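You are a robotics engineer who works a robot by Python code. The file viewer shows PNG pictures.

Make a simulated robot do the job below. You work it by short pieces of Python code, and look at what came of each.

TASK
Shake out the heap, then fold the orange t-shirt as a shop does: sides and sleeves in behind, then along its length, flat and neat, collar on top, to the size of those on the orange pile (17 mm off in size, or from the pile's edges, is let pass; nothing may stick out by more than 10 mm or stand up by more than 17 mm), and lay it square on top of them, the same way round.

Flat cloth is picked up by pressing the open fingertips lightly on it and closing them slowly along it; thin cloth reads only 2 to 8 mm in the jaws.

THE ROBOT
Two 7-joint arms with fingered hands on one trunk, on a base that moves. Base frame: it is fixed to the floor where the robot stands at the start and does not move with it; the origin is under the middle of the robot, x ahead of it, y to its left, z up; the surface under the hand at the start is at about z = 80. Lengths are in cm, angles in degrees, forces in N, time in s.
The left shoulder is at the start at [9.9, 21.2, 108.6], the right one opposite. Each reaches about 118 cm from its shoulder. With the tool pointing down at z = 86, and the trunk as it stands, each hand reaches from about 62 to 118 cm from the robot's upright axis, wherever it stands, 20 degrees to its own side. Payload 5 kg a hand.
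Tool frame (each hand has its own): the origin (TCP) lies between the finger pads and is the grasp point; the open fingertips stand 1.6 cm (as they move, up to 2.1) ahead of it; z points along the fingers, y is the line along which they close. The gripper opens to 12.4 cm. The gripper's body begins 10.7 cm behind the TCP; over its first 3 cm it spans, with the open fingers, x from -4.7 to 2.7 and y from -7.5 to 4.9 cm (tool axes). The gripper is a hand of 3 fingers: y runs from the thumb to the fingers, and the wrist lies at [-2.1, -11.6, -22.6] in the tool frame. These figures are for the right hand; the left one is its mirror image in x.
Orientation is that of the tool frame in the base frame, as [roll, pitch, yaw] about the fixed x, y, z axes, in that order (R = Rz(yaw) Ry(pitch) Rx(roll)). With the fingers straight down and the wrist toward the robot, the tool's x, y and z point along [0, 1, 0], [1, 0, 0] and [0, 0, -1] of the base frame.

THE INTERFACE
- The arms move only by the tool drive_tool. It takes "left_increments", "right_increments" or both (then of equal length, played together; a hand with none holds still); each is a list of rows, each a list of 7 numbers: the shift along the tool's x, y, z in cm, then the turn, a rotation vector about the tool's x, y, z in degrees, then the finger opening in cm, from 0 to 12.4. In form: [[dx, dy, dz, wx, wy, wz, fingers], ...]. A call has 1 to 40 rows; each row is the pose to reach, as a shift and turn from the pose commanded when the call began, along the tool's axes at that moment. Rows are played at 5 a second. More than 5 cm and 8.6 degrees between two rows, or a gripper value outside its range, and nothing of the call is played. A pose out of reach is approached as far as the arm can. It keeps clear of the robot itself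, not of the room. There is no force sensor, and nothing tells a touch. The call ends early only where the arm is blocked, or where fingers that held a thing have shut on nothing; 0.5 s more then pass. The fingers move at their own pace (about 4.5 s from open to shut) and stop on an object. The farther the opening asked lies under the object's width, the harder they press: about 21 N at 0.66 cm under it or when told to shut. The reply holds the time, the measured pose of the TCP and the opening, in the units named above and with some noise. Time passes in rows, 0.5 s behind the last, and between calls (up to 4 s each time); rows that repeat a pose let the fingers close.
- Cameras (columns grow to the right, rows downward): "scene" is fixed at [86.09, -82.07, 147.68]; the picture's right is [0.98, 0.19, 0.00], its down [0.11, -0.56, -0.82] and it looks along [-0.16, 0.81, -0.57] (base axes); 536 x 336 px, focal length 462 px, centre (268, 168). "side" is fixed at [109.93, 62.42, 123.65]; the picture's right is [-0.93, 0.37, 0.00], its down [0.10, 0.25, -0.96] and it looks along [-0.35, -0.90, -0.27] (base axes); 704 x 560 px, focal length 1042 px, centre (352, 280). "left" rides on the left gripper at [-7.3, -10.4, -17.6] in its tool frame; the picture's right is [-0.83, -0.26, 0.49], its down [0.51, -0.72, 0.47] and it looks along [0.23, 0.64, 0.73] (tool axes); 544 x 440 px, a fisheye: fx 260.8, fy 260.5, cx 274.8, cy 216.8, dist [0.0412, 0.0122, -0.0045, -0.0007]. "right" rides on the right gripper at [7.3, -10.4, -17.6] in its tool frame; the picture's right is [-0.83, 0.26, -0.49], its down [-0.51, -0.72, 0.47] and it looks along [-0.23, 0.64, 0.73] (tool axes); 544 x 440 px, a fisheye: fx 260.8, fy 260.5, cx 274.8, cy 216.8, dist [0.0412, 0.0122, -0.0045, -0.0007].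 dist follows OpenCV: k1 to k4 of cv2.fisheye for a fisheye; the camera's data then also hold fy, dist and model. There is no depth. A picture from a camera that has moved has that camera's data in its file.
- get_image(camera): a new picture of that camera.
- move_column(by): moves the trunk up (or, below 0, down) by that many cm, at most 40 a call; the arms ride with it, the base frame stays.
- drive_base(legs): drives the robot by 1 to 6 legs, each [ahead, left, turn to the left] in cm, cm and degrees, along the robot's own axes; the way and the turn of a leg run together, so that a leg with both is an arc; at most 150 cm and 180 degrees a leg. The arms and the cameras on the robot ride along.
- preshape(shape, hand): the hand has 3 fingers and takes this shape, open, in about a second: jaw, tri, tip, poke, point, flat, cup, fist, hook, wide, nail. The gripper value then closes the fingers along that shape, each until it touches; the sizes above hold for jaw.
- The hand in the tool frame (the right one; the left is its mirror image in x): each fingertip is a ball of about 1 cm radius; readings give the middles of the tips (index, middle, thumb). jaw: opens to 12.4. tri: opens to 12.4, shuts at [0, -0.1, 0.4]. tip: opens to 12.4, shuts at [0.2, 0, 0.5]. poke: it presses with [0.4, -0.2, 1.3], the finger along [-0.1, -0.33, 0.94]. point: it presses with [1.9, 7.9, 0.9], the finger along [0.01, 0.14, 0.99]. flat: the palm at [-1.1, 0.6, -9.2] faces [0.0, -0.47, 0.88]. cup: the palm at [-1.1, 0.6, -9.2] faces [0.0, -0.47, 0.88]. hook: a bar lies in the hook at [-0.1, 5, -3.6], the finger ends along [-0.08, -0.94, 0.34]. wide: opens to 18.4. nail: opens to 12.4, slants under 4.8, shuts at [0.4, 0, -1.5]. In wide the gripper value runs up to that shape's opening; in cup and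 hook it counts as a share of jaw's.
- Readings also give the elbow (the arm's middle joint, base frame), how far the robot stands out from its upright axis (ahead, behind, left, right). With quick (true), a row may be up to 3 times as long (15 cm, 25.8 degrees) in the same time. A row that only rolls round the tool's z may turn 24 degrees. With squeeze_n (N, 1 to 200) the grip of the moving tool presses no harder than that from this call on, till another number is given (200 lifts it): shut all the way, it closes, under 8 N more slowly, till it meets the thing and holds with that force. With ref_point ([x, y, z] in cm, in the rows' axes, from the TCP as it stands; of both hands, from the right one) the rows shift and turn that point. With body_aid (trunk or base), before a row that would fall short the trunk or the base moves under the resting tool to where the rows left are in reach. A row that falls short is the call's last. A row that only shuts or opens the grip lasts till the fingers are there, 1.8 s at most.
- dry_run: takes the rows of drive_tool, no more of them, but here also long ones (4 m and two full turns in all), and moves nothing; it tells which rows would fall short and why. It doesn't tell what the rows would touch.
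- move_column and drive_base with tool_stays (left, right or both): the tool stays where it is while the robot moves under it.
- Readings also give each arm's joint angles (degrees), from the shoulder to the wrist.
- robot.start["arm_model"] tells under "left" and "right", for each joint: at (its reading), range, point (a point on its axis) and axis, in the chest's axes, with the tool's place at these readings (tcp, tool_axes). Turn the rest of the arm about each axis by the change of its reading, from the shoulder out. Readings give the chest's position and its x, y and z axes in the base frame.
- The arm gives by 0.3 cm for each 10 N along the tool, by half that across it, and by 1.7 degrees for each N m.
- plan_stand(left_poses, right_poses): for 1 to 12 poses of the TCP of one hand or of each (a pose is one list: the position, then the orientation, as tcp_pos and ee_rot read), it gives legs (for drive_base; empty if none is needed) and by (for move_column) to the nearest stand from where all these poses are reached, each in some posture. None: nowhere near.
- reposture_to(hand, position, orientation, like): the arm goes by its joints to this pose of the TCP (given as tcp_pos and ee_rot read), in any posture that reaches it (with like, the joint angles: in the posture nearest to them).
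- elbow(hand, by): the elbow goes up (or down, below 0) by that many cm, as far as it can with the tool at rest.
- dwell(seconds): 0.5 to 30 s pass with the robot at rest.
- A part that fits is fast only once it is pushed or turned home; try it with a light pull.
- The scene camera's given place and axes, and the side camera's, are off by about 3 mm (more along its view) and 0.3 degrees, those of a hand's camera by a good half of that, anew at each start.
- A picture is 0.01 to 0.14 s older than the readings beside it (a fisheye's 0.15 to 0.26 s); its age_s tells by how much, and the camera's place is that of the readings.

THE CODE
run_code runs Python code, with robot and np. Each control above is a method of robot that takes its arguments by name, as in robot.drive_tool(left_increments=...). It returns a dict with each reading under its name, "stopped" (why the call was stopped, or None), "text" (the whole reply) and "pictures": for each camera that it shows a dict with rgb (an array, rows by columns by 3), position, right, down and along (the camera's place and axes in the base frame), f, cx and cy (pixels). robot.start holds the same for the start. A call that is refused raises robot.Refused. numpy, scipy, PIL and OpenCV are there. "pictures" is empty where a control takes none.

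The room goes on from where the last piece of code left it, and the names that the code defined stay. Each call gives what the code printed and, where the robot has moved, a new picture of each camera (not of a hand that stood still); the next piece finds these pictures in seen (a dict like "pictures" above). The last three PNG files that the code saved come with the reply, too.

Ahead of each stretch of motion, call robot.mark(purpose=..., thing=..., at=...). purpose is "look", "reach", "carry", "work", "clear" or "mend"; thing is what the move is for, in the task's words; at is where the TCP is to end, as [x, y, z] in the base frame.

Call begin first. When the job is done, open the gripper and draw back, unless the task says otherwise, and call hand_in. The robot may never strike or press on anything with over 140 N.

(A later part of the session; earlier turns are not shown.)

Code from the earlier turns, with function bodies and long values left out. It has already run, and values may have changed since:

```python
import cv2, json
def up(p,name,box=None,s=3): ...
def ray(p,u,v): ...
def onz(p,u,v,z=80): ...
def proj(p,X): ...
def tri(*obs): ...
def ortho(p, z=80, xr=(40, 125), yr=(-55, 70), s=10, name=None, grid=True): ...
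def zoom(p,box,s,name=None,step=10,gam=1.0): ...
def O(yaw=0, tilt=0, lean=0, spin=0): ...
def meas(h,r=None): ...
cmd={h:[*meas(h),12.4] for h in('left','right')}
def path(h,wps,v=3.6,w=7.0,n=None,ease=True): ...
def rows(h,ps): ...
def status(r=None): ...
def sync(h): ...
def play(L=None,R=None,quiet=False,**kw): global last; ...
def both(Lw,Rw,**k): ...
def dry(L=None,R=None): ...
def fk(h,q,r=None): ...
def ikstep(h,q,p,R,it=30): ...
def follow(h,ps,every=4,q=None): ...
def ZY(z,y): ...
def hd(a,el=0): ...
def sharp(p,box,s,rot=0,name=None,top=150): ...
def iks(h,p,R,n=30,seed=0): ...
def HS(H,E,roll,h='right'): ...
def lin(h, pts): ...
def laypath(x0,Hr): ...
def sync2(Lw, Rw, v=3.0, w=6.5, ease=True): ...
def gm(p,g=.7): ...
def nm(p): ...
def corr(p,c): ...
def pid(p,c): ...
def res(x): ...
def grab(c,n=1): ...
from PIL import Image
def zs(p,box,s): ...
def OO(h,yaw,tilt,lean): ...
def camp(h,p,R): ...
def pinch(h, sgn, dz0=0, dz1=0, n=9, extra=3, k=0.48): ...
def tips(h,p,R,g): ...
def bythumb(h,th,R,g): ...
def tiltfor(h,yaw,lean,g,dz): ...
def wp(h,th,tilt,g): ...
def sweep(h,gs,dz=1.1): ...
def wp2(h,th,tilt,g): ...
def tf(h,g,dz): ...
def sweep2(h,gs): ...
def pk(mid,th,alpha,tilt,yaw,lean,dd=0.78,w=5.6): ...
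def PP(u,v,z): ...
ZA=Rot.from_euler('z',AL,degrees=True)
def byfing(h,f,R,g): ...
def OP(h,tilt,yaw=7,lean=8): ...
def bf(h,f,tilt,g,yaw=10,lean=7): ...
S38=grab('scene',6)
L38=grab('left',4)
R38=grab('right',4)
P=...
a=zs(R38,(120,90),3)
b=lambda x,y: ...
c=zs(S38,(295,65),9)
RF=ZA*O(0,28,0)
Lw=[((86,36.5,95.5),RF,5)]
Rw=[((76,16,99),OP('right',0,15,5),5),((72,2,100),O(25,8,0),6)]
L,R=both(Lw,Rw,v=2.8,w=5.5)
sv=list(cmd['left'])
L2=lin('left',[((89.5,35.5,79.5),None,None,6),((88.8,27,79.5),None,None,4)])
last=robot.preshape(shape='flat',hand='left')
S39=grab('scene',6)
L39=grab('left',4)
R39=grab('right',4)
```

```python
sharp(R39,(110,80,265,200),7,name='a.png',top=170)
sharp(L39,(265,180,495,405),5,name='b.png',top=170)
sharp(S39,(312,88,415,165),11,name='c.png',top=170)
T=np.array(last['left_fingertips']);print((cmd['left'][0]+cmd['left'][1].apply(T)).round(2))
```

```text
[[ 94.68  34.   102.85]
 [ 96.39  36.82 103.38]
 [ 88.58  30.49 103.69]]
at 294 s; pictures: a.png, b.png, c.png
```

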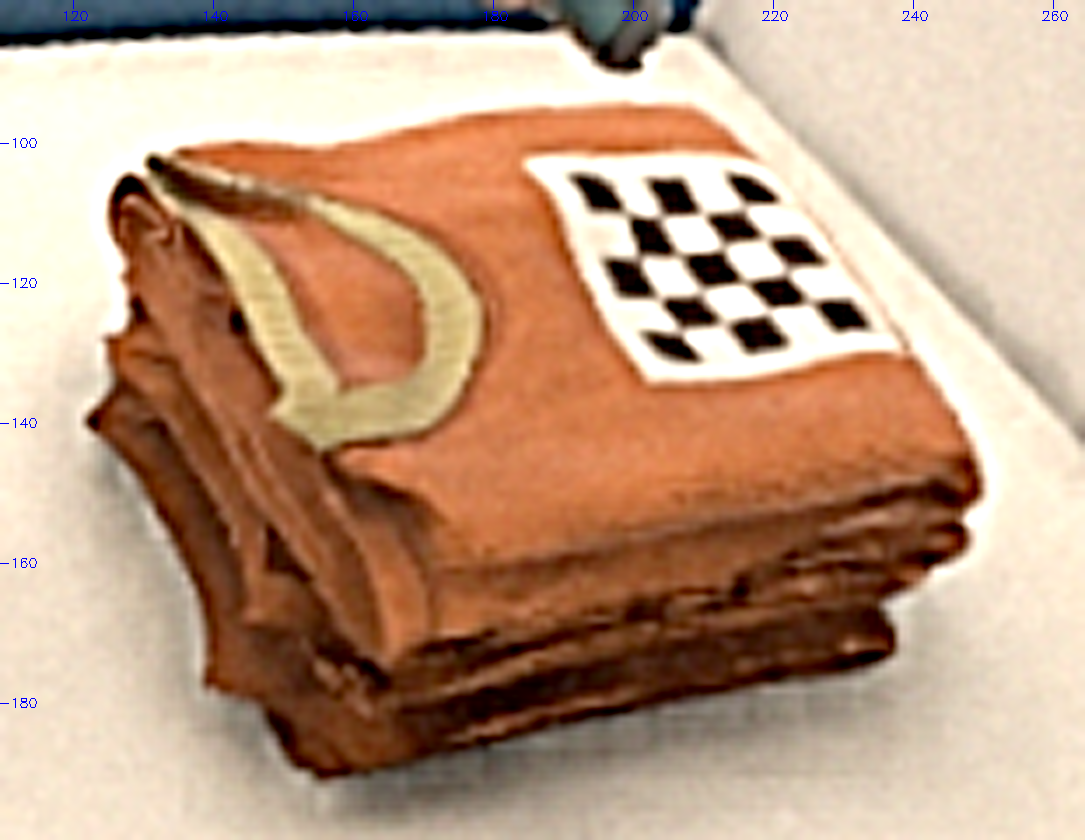

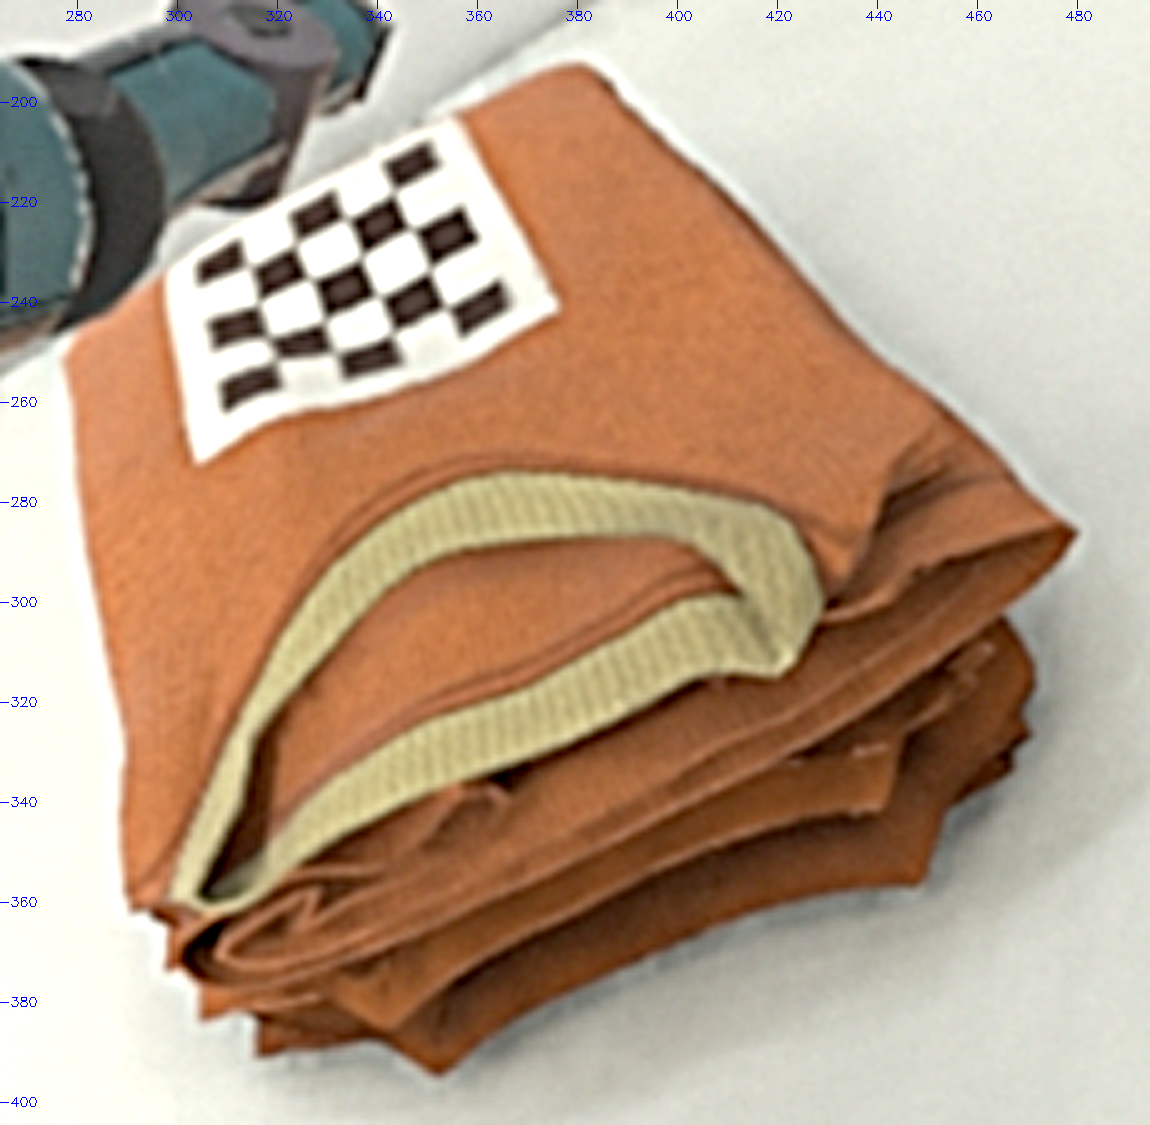

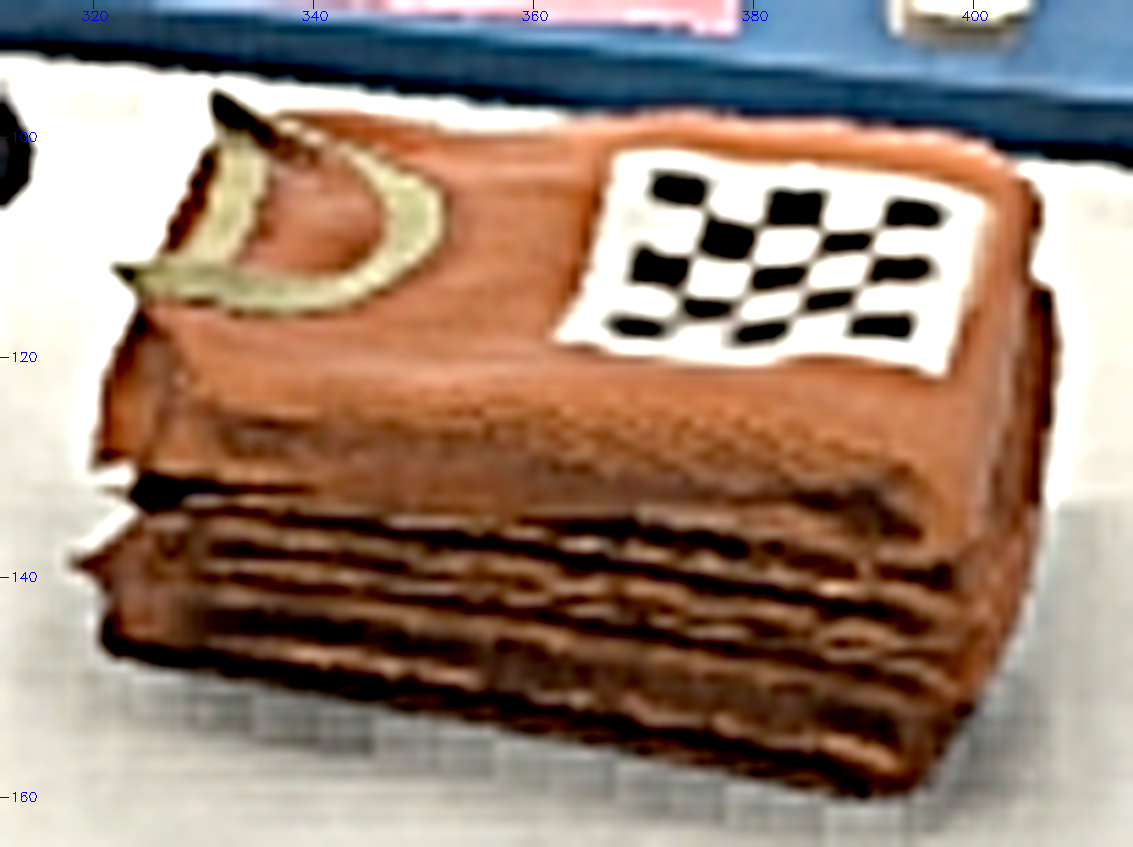

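```python
cmd['left'][2]=12.4
RF=ZA*O(0,35,-3)
T=np.array([[-1.5,11.32,-2.31],[1.49,12.78,-2.13],[-5.68,6.71,-5.71],[1.1,.6,-9.2]])
P1=np.array([91.0,36.0,80.7]);print((P1+RF.apply(T)).round(2))
L=path('left',[((90.2,36.1,88),RF,None),(P1+[0,0,3.2],RF,None)],v=2.4)
sv=list(cmd['left']);cmd['left']=list(L[-1]);L+=lin('left',[(P1,None,None,5)]);cmd['left']=sv
follow('left',L,4)
r=dry(L)
if 'every row is in reach' in r['text']:
    robot.mark(purpose='work',thing='folded orange t-shirt: press it flat',at=list(P1))
    play(L,None)
print(last['left_fingertips'])
S40=grab('scene',5);R40=grab('right',4)
sharp(S40,(270,60,430,170),7,name='a.png',top=170);sharp(R40,(60,50,280,210),5,name='b.png',top=170)
```

```text
[[ 98.7   33.74  89.15]
 [100.41  36.54  89.71]
 [ 92.43  30.43  89.46]
 [ 86.46  38.11  88.52]]
0 [86.32 36.47 95.13] [ 97.  67. -53. 109.  44. -48.  42.] 0.0 elb [ 29.25  64.27 100.13] wr [ 65.8   41.02 109.46]
4 [90.23 36.1  87.9 ] [ 88.  64. -52. 103.  31. -34.  49.] 0.0 elb [29.64 63.01 95.75] wr [68.42 41.91 99.61]
8 [91.   36.   83.26] [ 84.  62. -51. 101.  26. -31.  51.] 0.0 elb [29.85 62.16 93.54] wr [69.19 41.81 94.98]
12 [91.  36.  80.7] [ 82.  61. -51. 100.  23. -29.  53.] 0.0 elb [29.63 61.79 92.3 ] wr [69.19 41.81 92.42]
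every row is in reach
left fingertips at the last pose, as now bent (base frame): [[98.7, 33.7, 89.1], [100.4, 36.5, 89.7], [92.4, 30.4, 89.5]]
TEXT ["left joints allow a turn about the tool's z of: [20.0, -150.0]"]
left [90.91 35.98 81.06] [145.2, 2.5, 81.8] gap 11.89 err [-0.09 -0.02  0.36] 0.2 J [81.4, 61.2, -50.3, 100.0, 24.4, -29.8, 51.7] elb [29.6, 61.81, 92.3]
right [ 71.98   2.03 100.  ] [172.2, 0.2, 114.9] gap 5.87 err [-0.02  0.03  0.  ] 0.3 J [123.1, 36.9, -70.4, 118.3, 59.5, -80.7, 54.4] elb [50.22, -47.21, 107.61]
t 296.8 stopped None
[[-1.58, 11.92, -3.02], [1.51, 13.1, -2.45], [-5.18, 6.93, -5.8]]
at 297 s; pictures: scene, left, side, a.png, b.png
```

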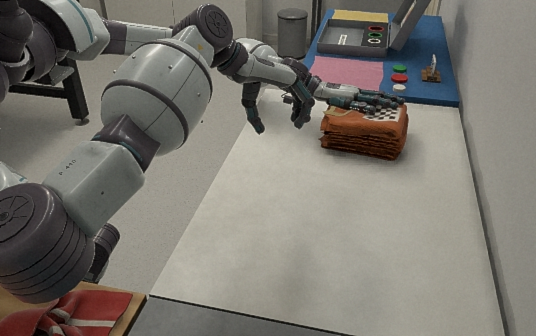

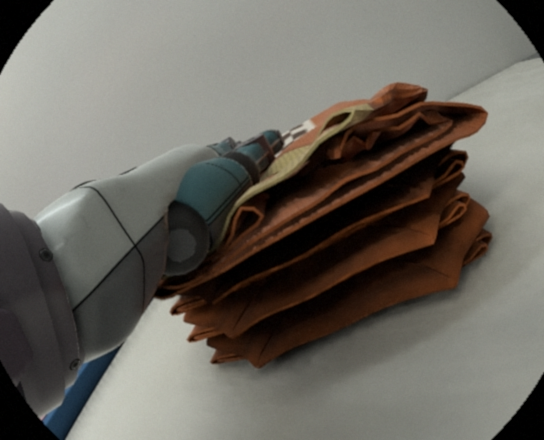

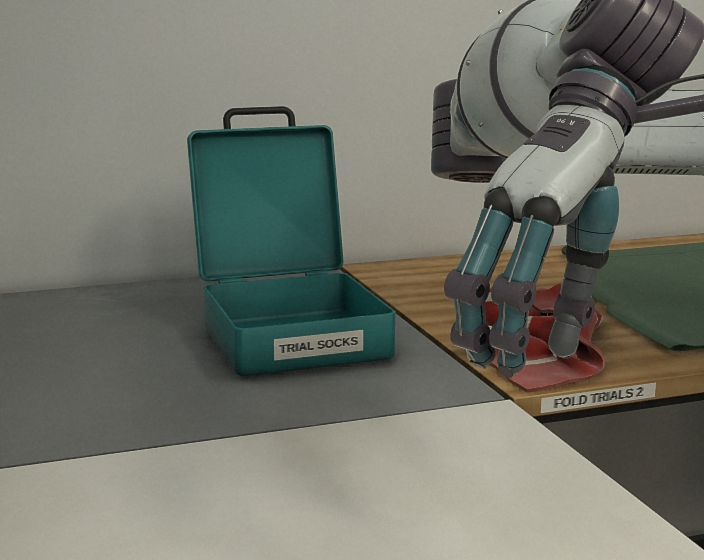

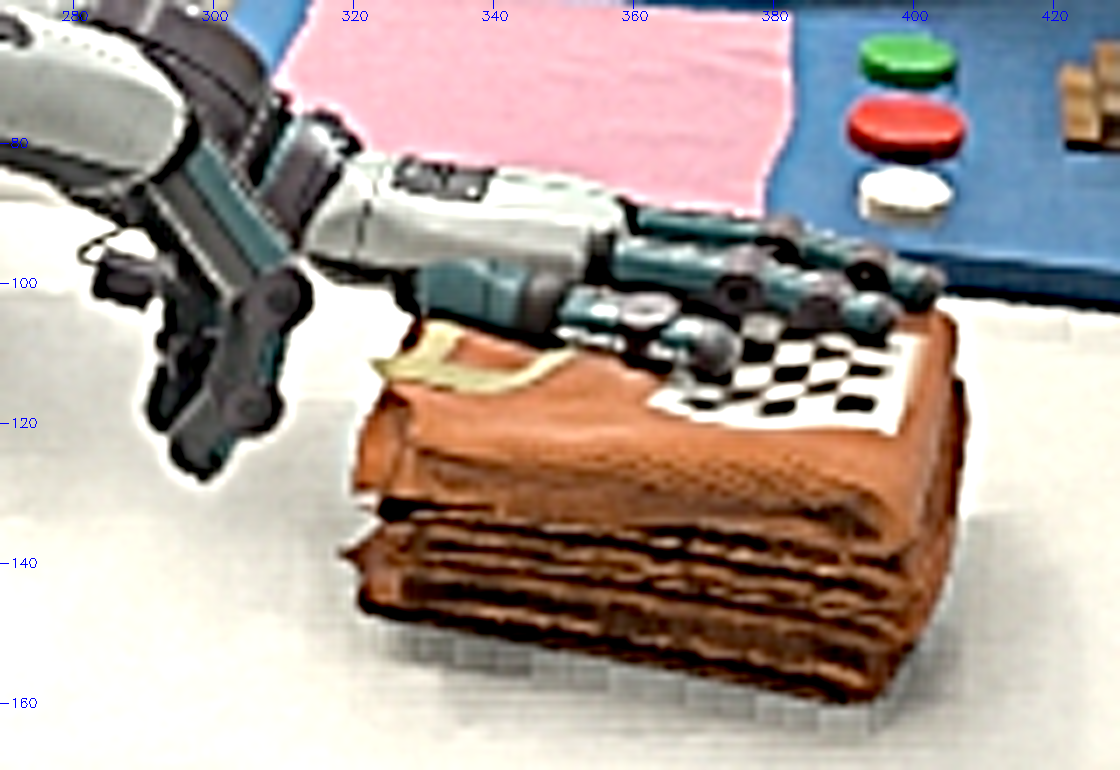

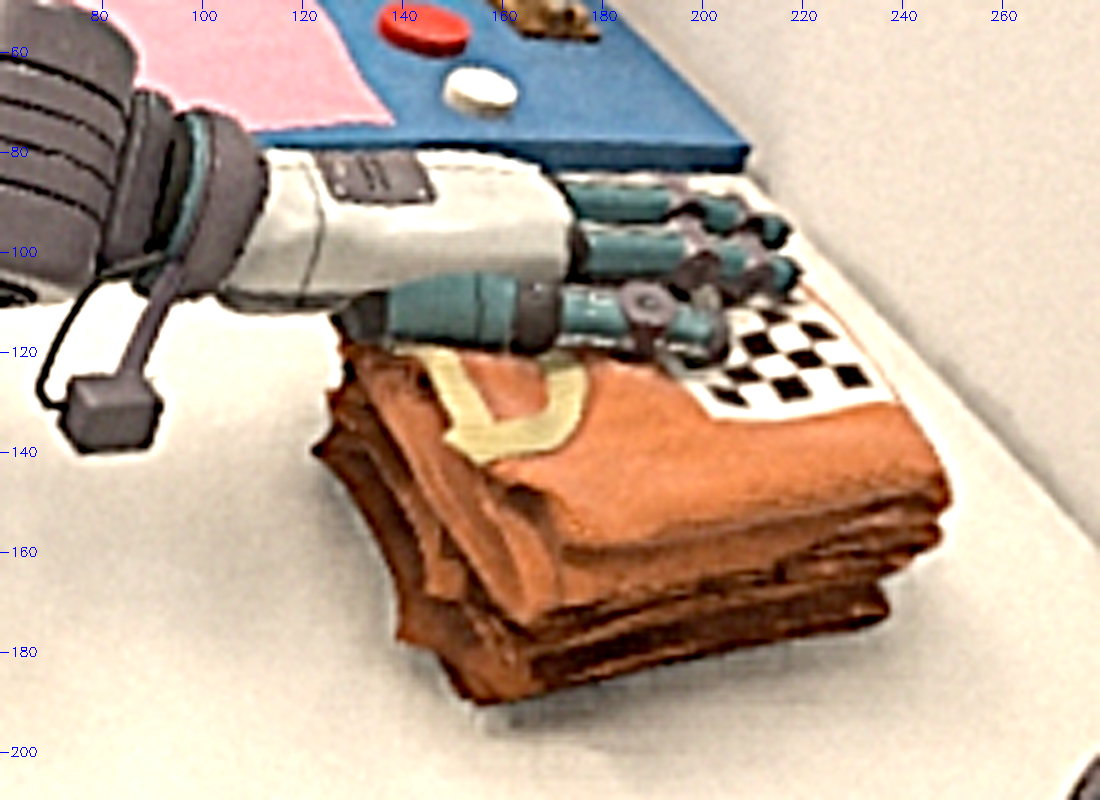

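```python
L40=grab('left',4)
sharp(L40,(150,70,500,380),3,name='a.png',top=130)
def onx(p,u,v,x):
    o,d=ray(p,u,v);return o+d*(x-o[0])/d[0]
print(L40['position'])
# front view on the plane x=80.3
ys=np.arange(43,19,-0.025);zz=np.arange(93,79,-0.025);Y,Z=np.meshgrid(ys,zz)
uv=proj(L40,np.stack([80.3+0*Y,Y,Z],-1)).astype(np.float32)
im=cv2.remap(gm(L40,.55)['rgb'],uv[...,0],uv[...,1],cv2.INTER_CUBIC)
for z in range(80,93):
    r=int((93-z)*40);cv2.line(im,(0,r),(25,r),(0,255,255),1);cv2.line(im,(470,r),(490,r),(0,255,255),1);cv2.putText(im,str(z),(28,r+4),0,.45,(0,255,255),1)
for y in range(20,43,2): cv2.putText(im,str(y),(int((43-y)*40)-8,12),0,.45,(0,255,255),1)
Image.fromarray(im).save('b.png')
```

```text
[71.46 31.83 89.93]
at 297 s; pictures: a.png, b.png
```

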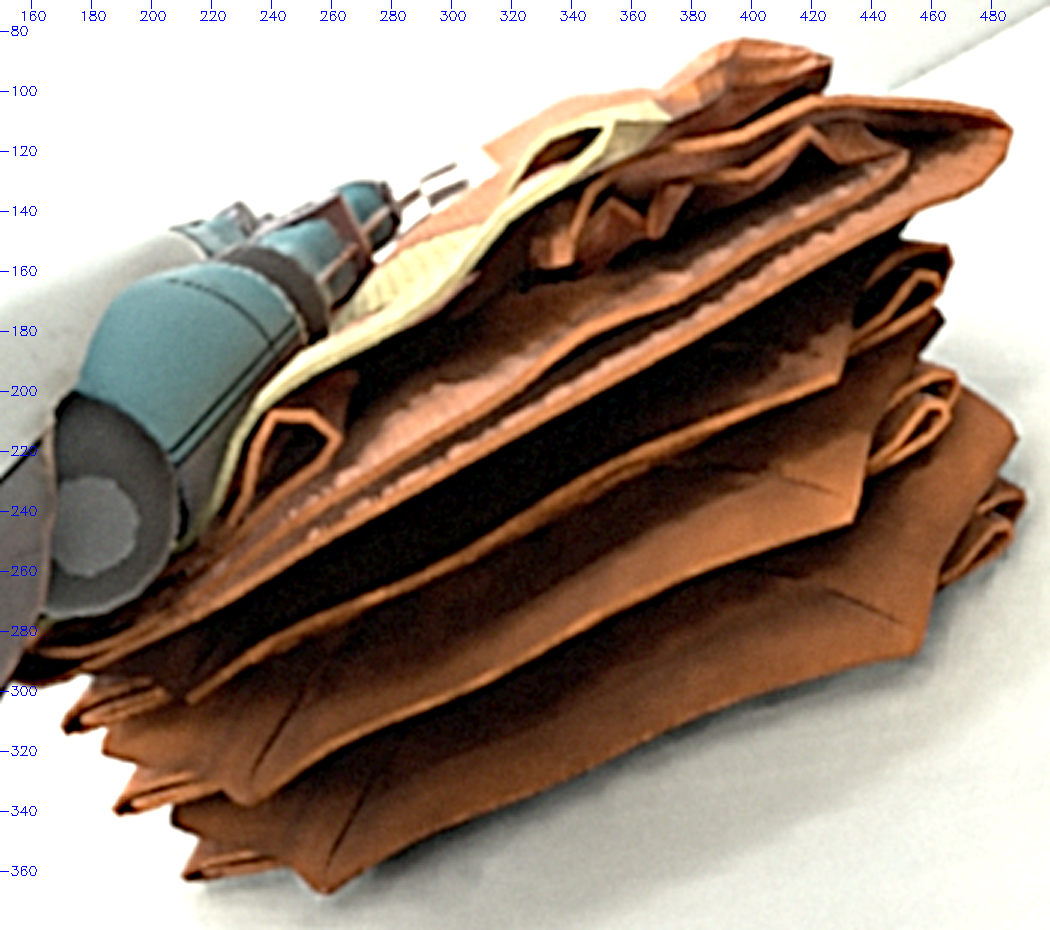

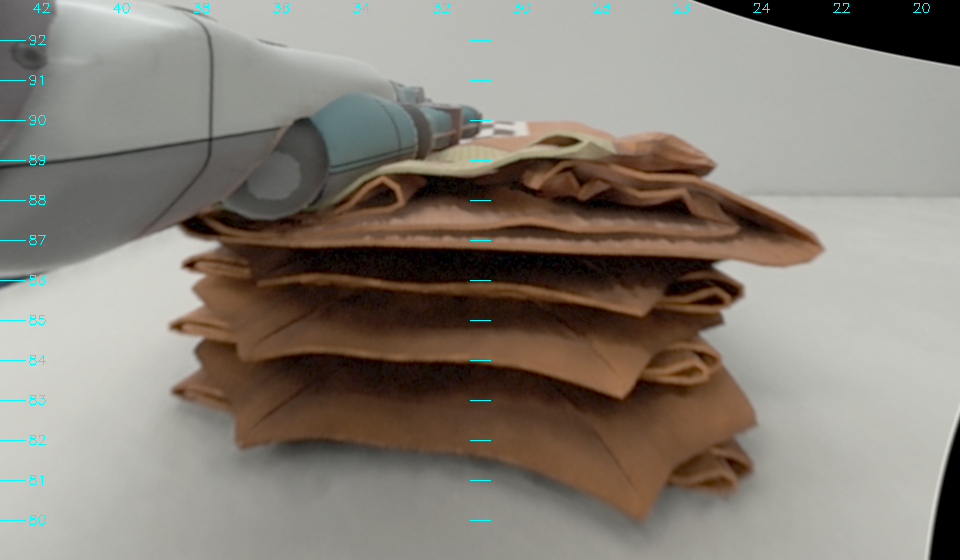

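```python
p0,r0,g0=cmd['left'];heel=np.array([-1.0,-4.8,-12.5]);Hw=p0+r0.apply(heel);print(Hw)
T=np.array(last['left_fingertips'])
R1=ZA*O(0,28,-3);P2=Hw+[0,0,0.2]-R1.apply(heel);print(P2,(P2+R1.apply(T)).round(2))
L=lin('left',[(P2,R1,None,6),(None,None,None,3)])
play(L,None);print(last['left_fingertips'])
S41=grab('scene',5);R41=grab('right',4)
sharp(S41,(270,60,430,170),7,name='a.png',top=170);sharp(R41,(60,50,280,210),5,name='b.png',top=170)
```

```text
[79.91 36.92 88.22]
[90.01 36.11 79.6 ] [[ 98.86  33.68  87.93]
 [100.58  36.56  87.84]
 [ 92.71  30.9   88.21]]
TEXT ["left joints allow a turn about the tool's z of: [20.0, -150.0]"]
left [89.98 36.09 80.3 ] [151.7, 2.9, 82.3] gap 11.89 err [-0.03 -0.02  0.7 ] 0.4 J [87.0, 62.4, -55.8, 99.8, 33.9, -34.1, 47.1] elb [30.39, 62.21, 94.51]
right [ 71.93   2.   100.04] [172.1, 0.1, 114.9] gap 5.87 err [-0.07  0.    0.04] 0.2 J [123.1, 36.9, -70.5, 118.3, 59.5, -80.7, 54.4] elb [50.22, -47.21, 107.61]
t 299.6 stopped None
[[-1.64, 11.9, -3.14], [1.43, 13.07, -2.52], [-5.29, 6.95, -5.86]]
at 300 s; pictures: scene, left, side, a.png, b.png
```

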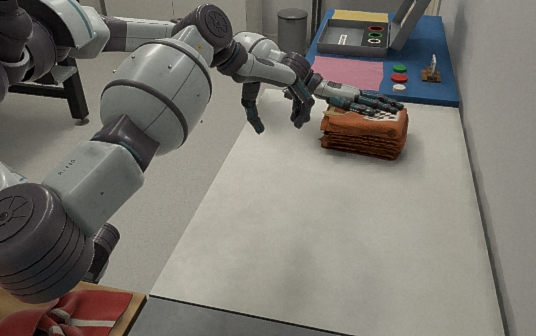

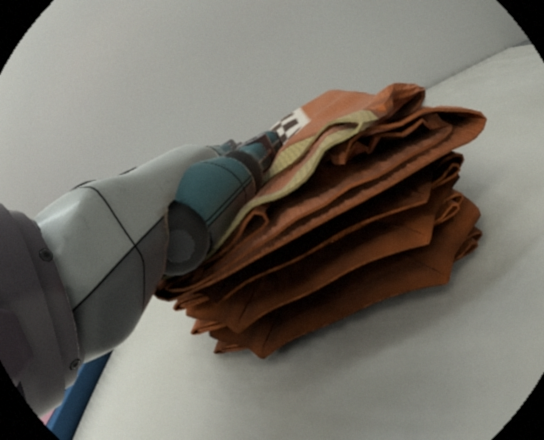

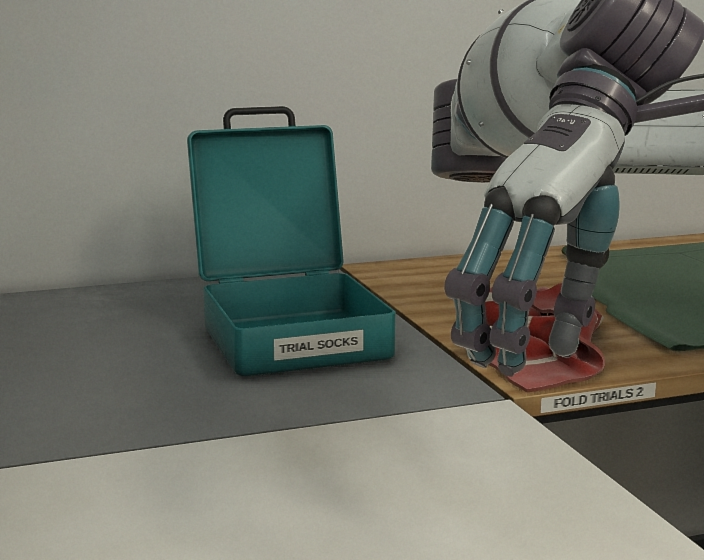

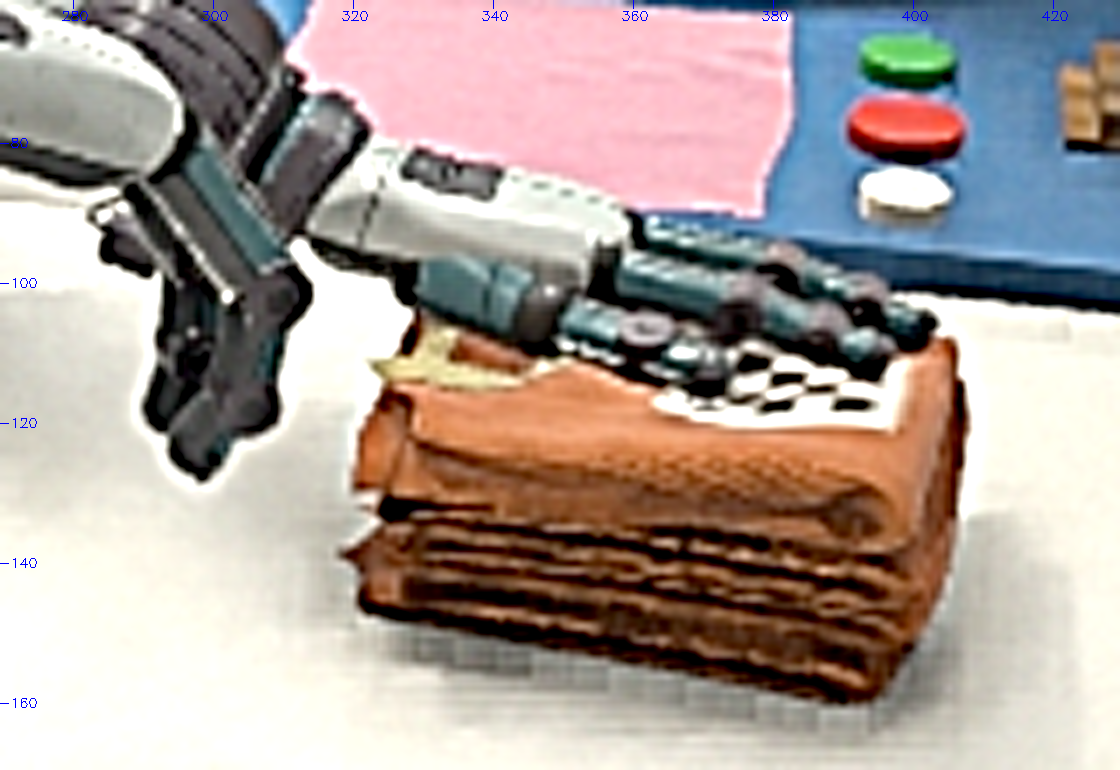

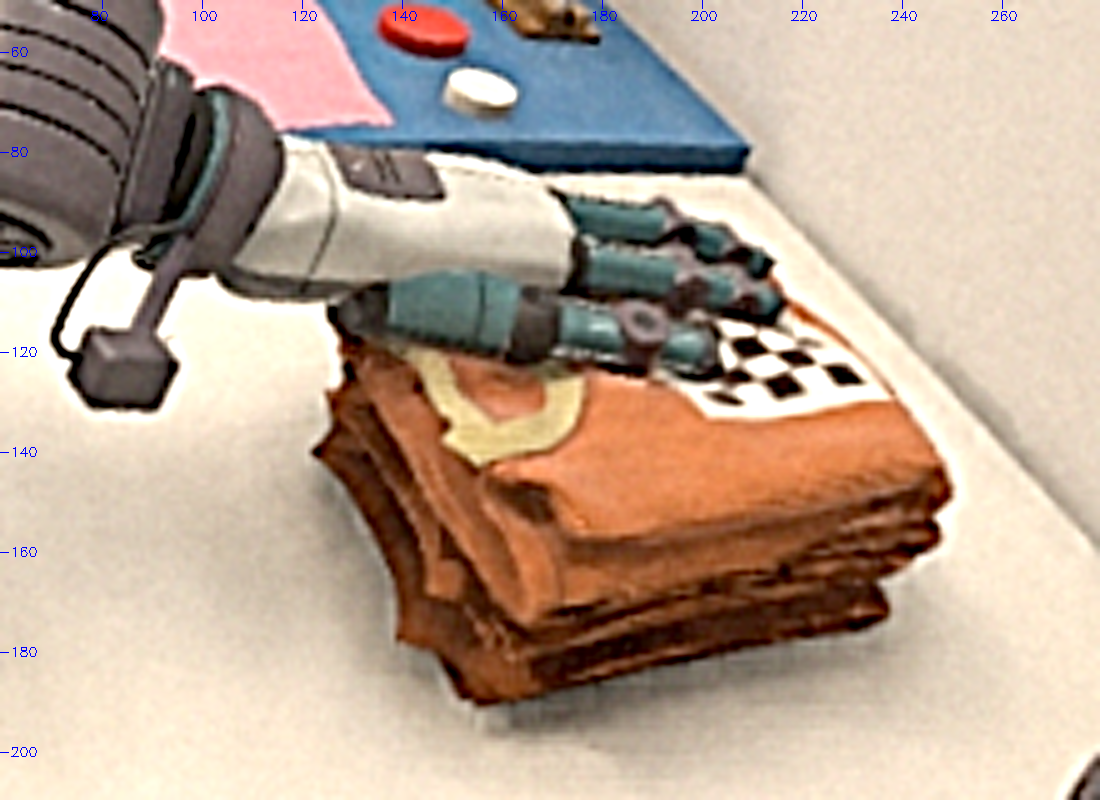

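```python
robot.mark(purpose='work',thing='folded orange t-shirt: press it flat',at=[89,27.5,88])
L=path('left',[(P2+[0,0,2.0],None,None),(P2+[0,-.5,5.5],None,None),((89.2,30,90),ZA*O(0,30,-3),None)],v=1.6)
play(L,None)
S42=grab('scene',6);R42=grab('right',4);L42=grab('left',4)
A=sharp(S39,(312,88,415,145),10,top=170);B=sharp(S42,(312,88,415,145),10,top=170);Image.fromarray(np.vstack([A,B])).save('a.png')
A=sharp(R39,(110,80,265,180),6,top=170);B=sharp(R42,(110,80,265,180),6,top=170);Image.fromarray(np.vstack([A,B])).save('b.png')
```

```text
TEXT ["left joints allow a turn about the tool's z of: [200.0, -130.0]"]
left [89.13 30.04 90.02] [150.3, 2.4, 81.9] gap 0.0 err [-0.07  0.04  0.02] 0.4 J [93.7, 60.4, -54.2, 107.1, 35.2, -45.9, 48.1] elb [33.1, 61.29, 96.3]
right [72.01  2.04 99.99] [172.2, 0.2, 114.9] gap 5.87 err [ 0.01  0.04 -0.01] 0.3 J [123.2, 36.9, -70.4, 118.3, 59.6, -80.7, 54.4] elb [50.22, -47.21, 107.61]
t 303.3 stopped None
at 303 s; pictures: scene, left, side, a.png, b.png
```

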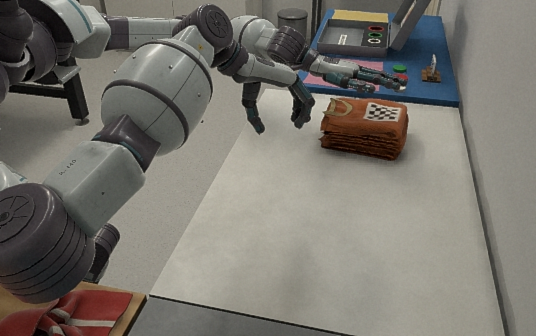

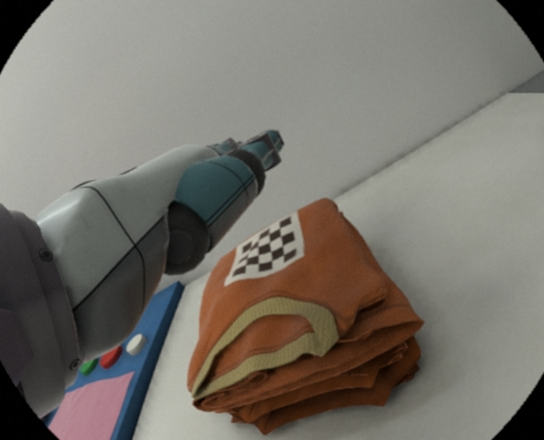

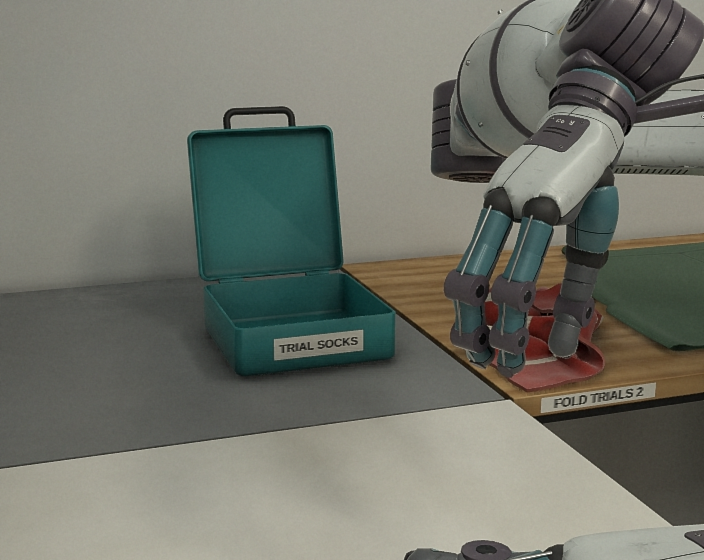

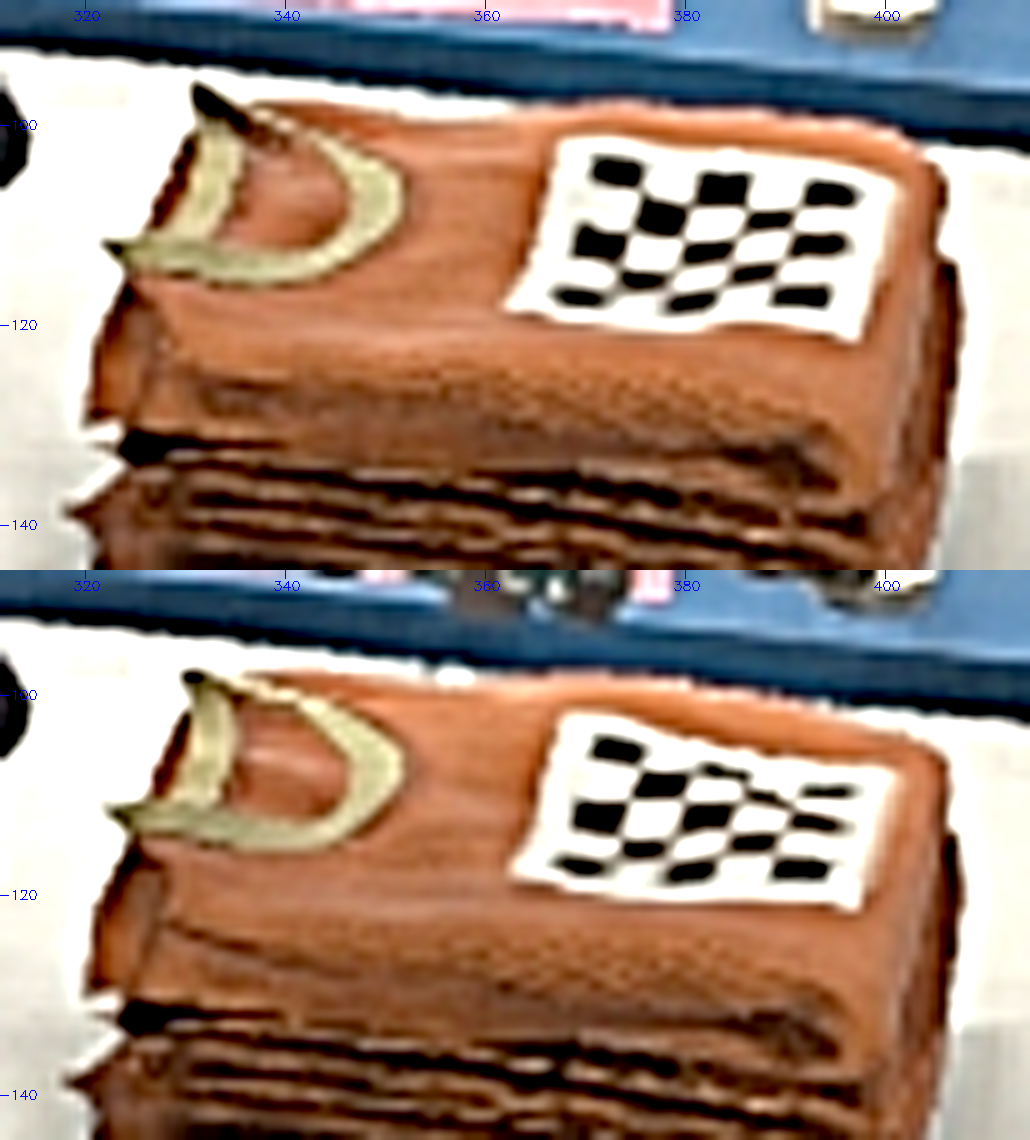

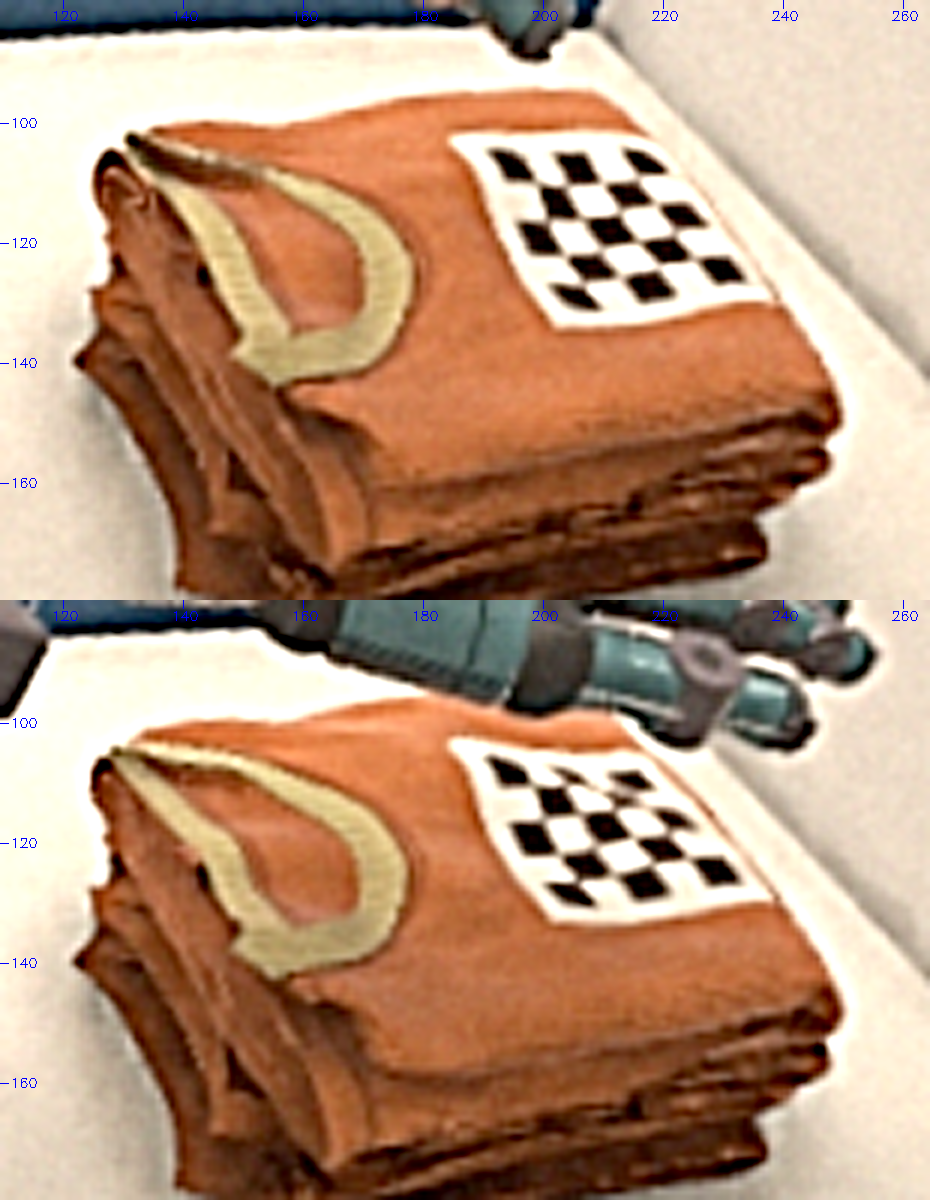

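```python
print(last['left_fingertips'])
RR=O(7,4,0)
q1=byfing('right',(85.4,25.3,93.5),RR,4.6);q2=byfing('right',(85.5,25.3,89.35),RR,4.6)
print(tips('right',*q2).round(2))
Lw=[((89.5,40,91),ZA*O(0,30,-3),None),((90,46,91),ZA*O(-4,30,-3),None)]
Rw=[((75,12,99),O(18,6,0),5.2),q1]
L,R=sync2(Lw,Rw,v=2.8)
sv=list(cmd['right']);cmd['right']=list(R[-1]);R+=lin('right',[(q2[0]+[0,0,1.2],None,None,3),(*q2,3)]);cmd['right']=sv
L+=[L[-1]]*(len(R)-len(L))
print([round(float(np.linalg.norm(camp('left',*l[:2])-camp('right',*r[:2]))),1) for l,r in zip(L,R)])
follow('left',L,6);follow('right',R,6)
r=dry(L,R)
if 'every row is in reach' in r['text']:
    robot.mark(purpose='reach',thing='orange t-shirt: right shoulder',at=list(q2[0]))
    play(L,R)
S43=grab('scene',6);R43=grab('right',4);L43=grab('left',4)
sharp(S43,(295,75,425,170),8,name='a.png',top=170)
sharp(L43,(300,130,544,340),4,name='b.png',top=170)
```

```text
[[-1.66, 11.88, -3.07], [1.51, 13.04, -2.36], [-5.12, 6.83, -5.83]]
[[85.32 26.55 89.35]
 [85.68 24.05 89.35]
 [78.84 24.87 88.98]]
[30.3, 30.0, 29.3, 28.2, 26.8, 25.2, 23.5, 21.6, 19.5, 17.2, 15.7, 15.1, 14.5, 14.0, 13.5, 13.3, 13.2, 13.0]
0 [89.22 30.66 90.07] [ 93.  61. -54. 107.  35. -45.  48.] 0.0 elb [32.77 61.52 96.4 ] wr [ 68.5   36.34 103.69]
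6 [89.67 42.93 91.  ] [ 96.  69. -56.  98.  54. -33.  31.] 0.0 elb [ 27.9   64.84 100.29] wr [ 69.1   49.11 104.61]
12 [90. 46. 91.] [ 97.  71. -58.  94.  67. -29.  18.] 0.0 elb [ 27.26  65.26 101.18] wr [ 69.73  53.11 104.62]
17 [90. 46. 91.] [ 97.  71. -58.  94.  67. -29.  18.] 0.0 elb [ 27.26  65.26 101.18] wr [ 69.73  53.11 104.62]
0 [72.13  2.56 99.99] [123.  36. -71. 118.  59. -81.  55.] 0.0 elb [ 50.49 -46.76 107.66] wr [ 59.78  -5.46 120.74]
6 [77.09 16.82 97.8 ] [125.  16. -76. 101.  52. -87.  66.] 0.0 elb [ 56.87 -30.98 108.66] wr [ 64.42  11.39 119.18]
12 [82.11 25.28 92.76] [124.   4. -80.  84.  48. -86.  70.] 0.0 elb [ 57.86 -20.61 107.22] wr [ 69.34  21.56 114.44]
17 [82.18 25.28 89.59] [122.   4. -81.  84.  46. -85.  71.] 0.0 elb [ 57.78 -20.8  105.52] wr [ 69.41  21.56 111.28]
every row is in reach
left fingertips at the last pose, as now bent (base frame): [[98.3, 43.0, 99.6], [100.3, 45.7, 99.6], [92.0, 40.7, 99.7]]
right fingertips at the last pose, as now bent (base frame): [[85.9, 26.7, 89.3], [86.4, 24.2, 89.3], [78.2, 24.8, 89.0]]
TEXT ["left joints allow a turn about the tool's z of: [0.0, -160.0]", "right joints allow a turn about the tool's z of: [90.0, -140.0]"]
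left [89.94 46.01 91.04] [149.9, 2.4, 78.1] gap 0.0 err [-0.06  0.01  0.04] 0.2 J [96.8, 70.6, -57.2, 94.4, 66.3, -29.3, 18.4] elb [27.2, 65.31, 101.0]
right [82.16 25.33 89.57] [175.8, -0.1, 97.1] gap 4.67 err [-0.02  0.05 -0.02] 0.2 J [121.9, 3.8, -81.2, 84.0, 45.7, -84.6, 71.4] elb [57.81, -20.79, 105.4]
t 307.4 stopped None
at 307 s; pictures: scene, right, left, side, a.png, b.png
```

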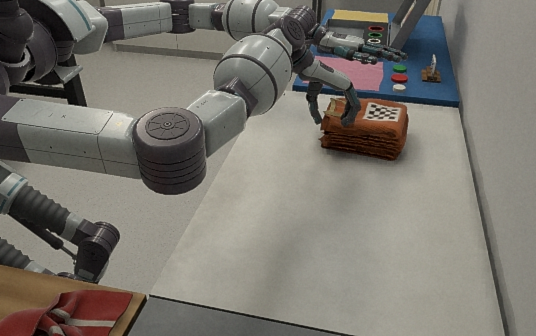

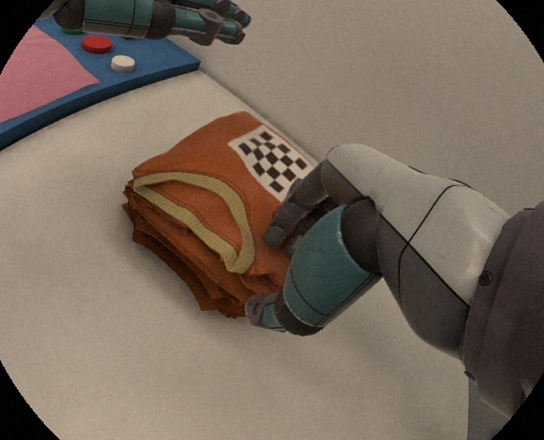

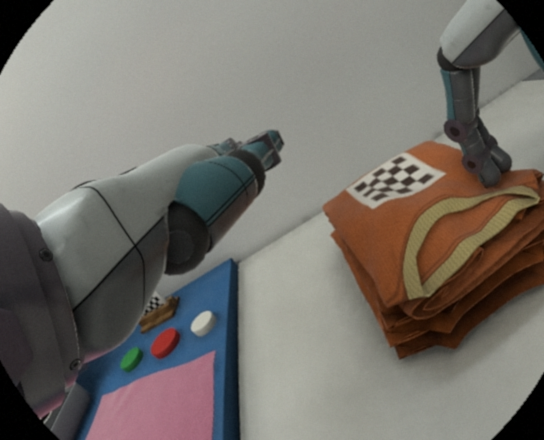

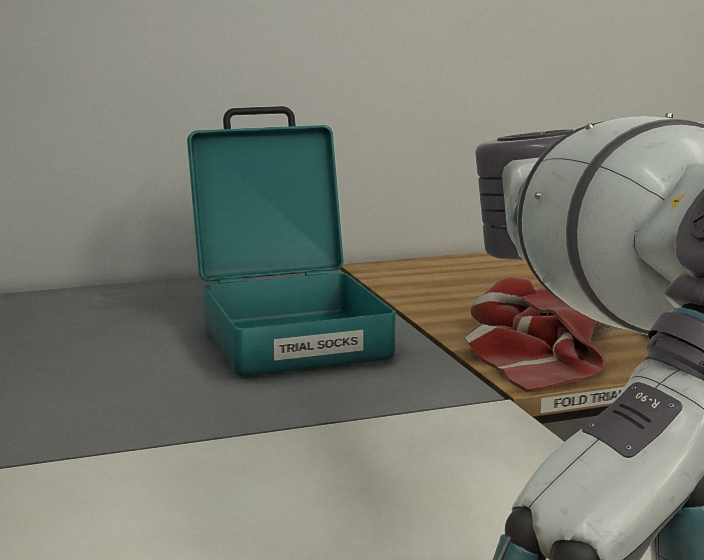

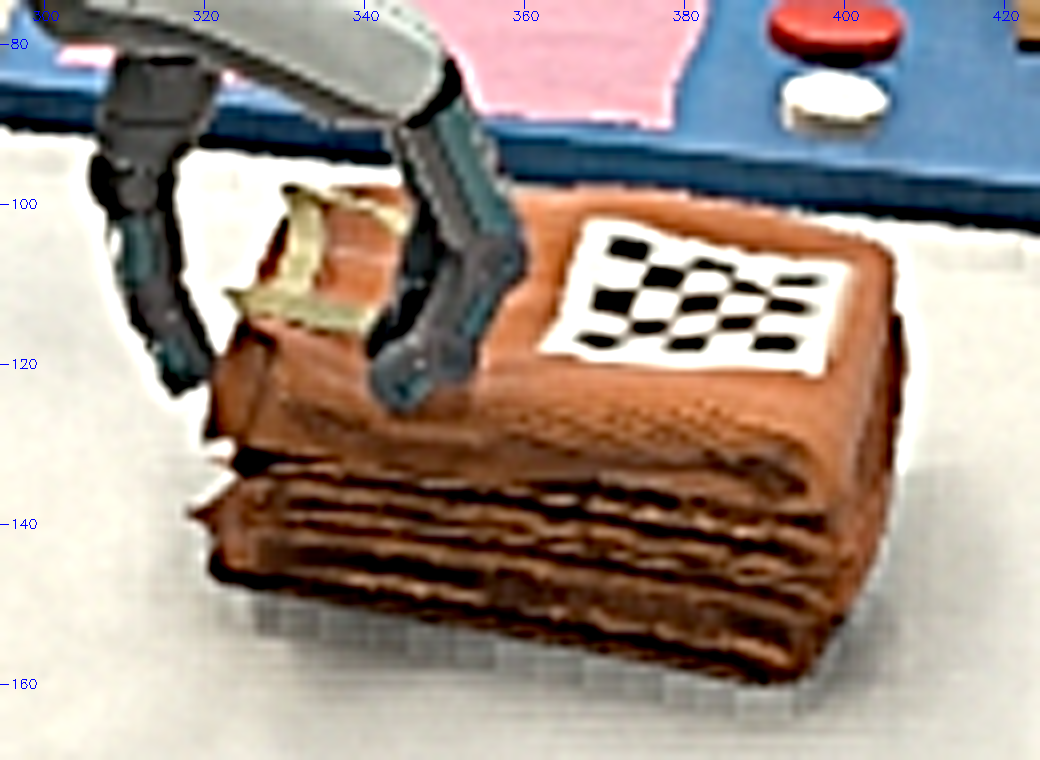

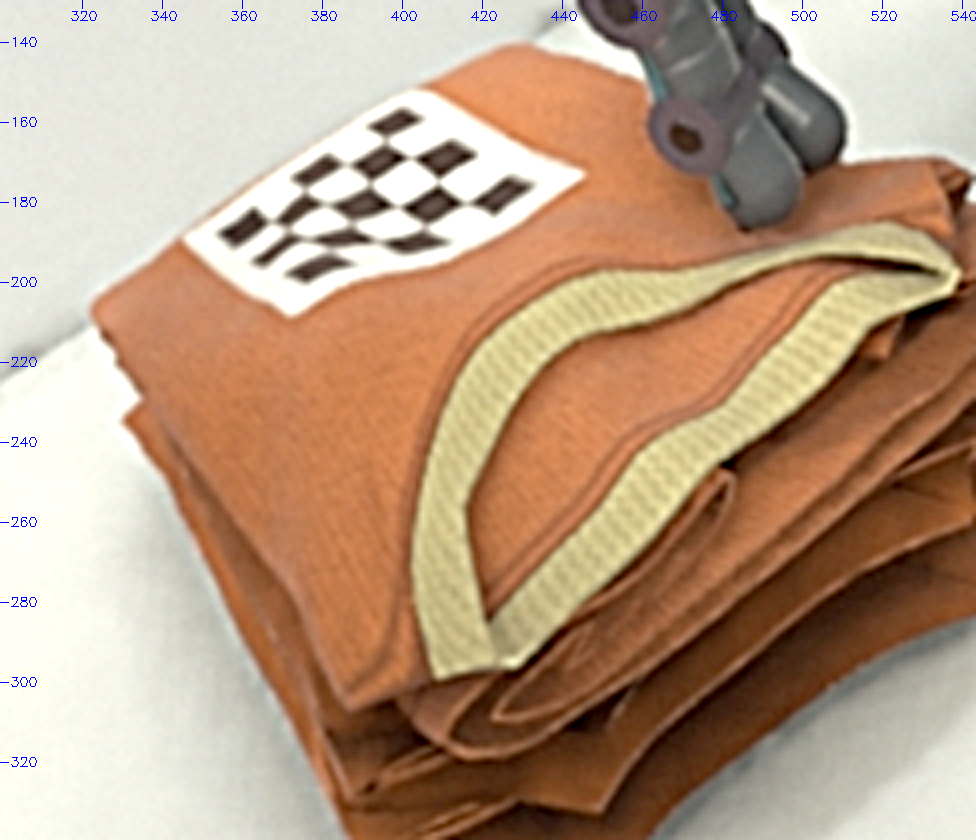

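```python
robot.mark(purpose='work',thing='orange t-shirt: draw the right shoulder over the hem',at=[81.3,25.2,89])
RR=O(7,1,0)
q3=byfing('right',(85.5,25.3,88.7),RR,4.6);print(tips('right',*q3).round(2))
play(None,lin('right',[(*q3,3)]))
S44a=grab('scene',6)
sharp(S44a,(295,75,425,170),8,name='a.png',top=170);print(last['right_fingertips'])
```

```text
[[85.32 26.55 88.7 ]
 [85.68 24.05 88.7 ]
 [78.83 24.87 88.68]]
TEXT ["right joints allow a turn about the tool's z of: [90.0, -130.0]"]
left [89.92 46.01 91.06] [149.9, 2.4, 78.1] gap 0.0 err [-0.08  0.01  0.06] 0.2 J [96.8, 70.6, -57.2, 94.4, 66.3, -29.3, 18.5] elb [27.2, 65.31, 101.0]
right [82.16 25.25 89.25] [178.8, 0.2, 97.1] gap 4.73 err [-0.03 -0.04  0.14] 0.3 J [121.7, 3.2, -80.4, 81.8, 48.2, -85.3, 69.4] elb [57.81, -20.3, 105.31]
t 308.4 stopped None
[[0.79, 3.25, 0.49], [-1.62, 3.22, 0.5], [-0.04, -3.36, 0.28]]
at 308 s; pictures: scene, right, side, a.png
```

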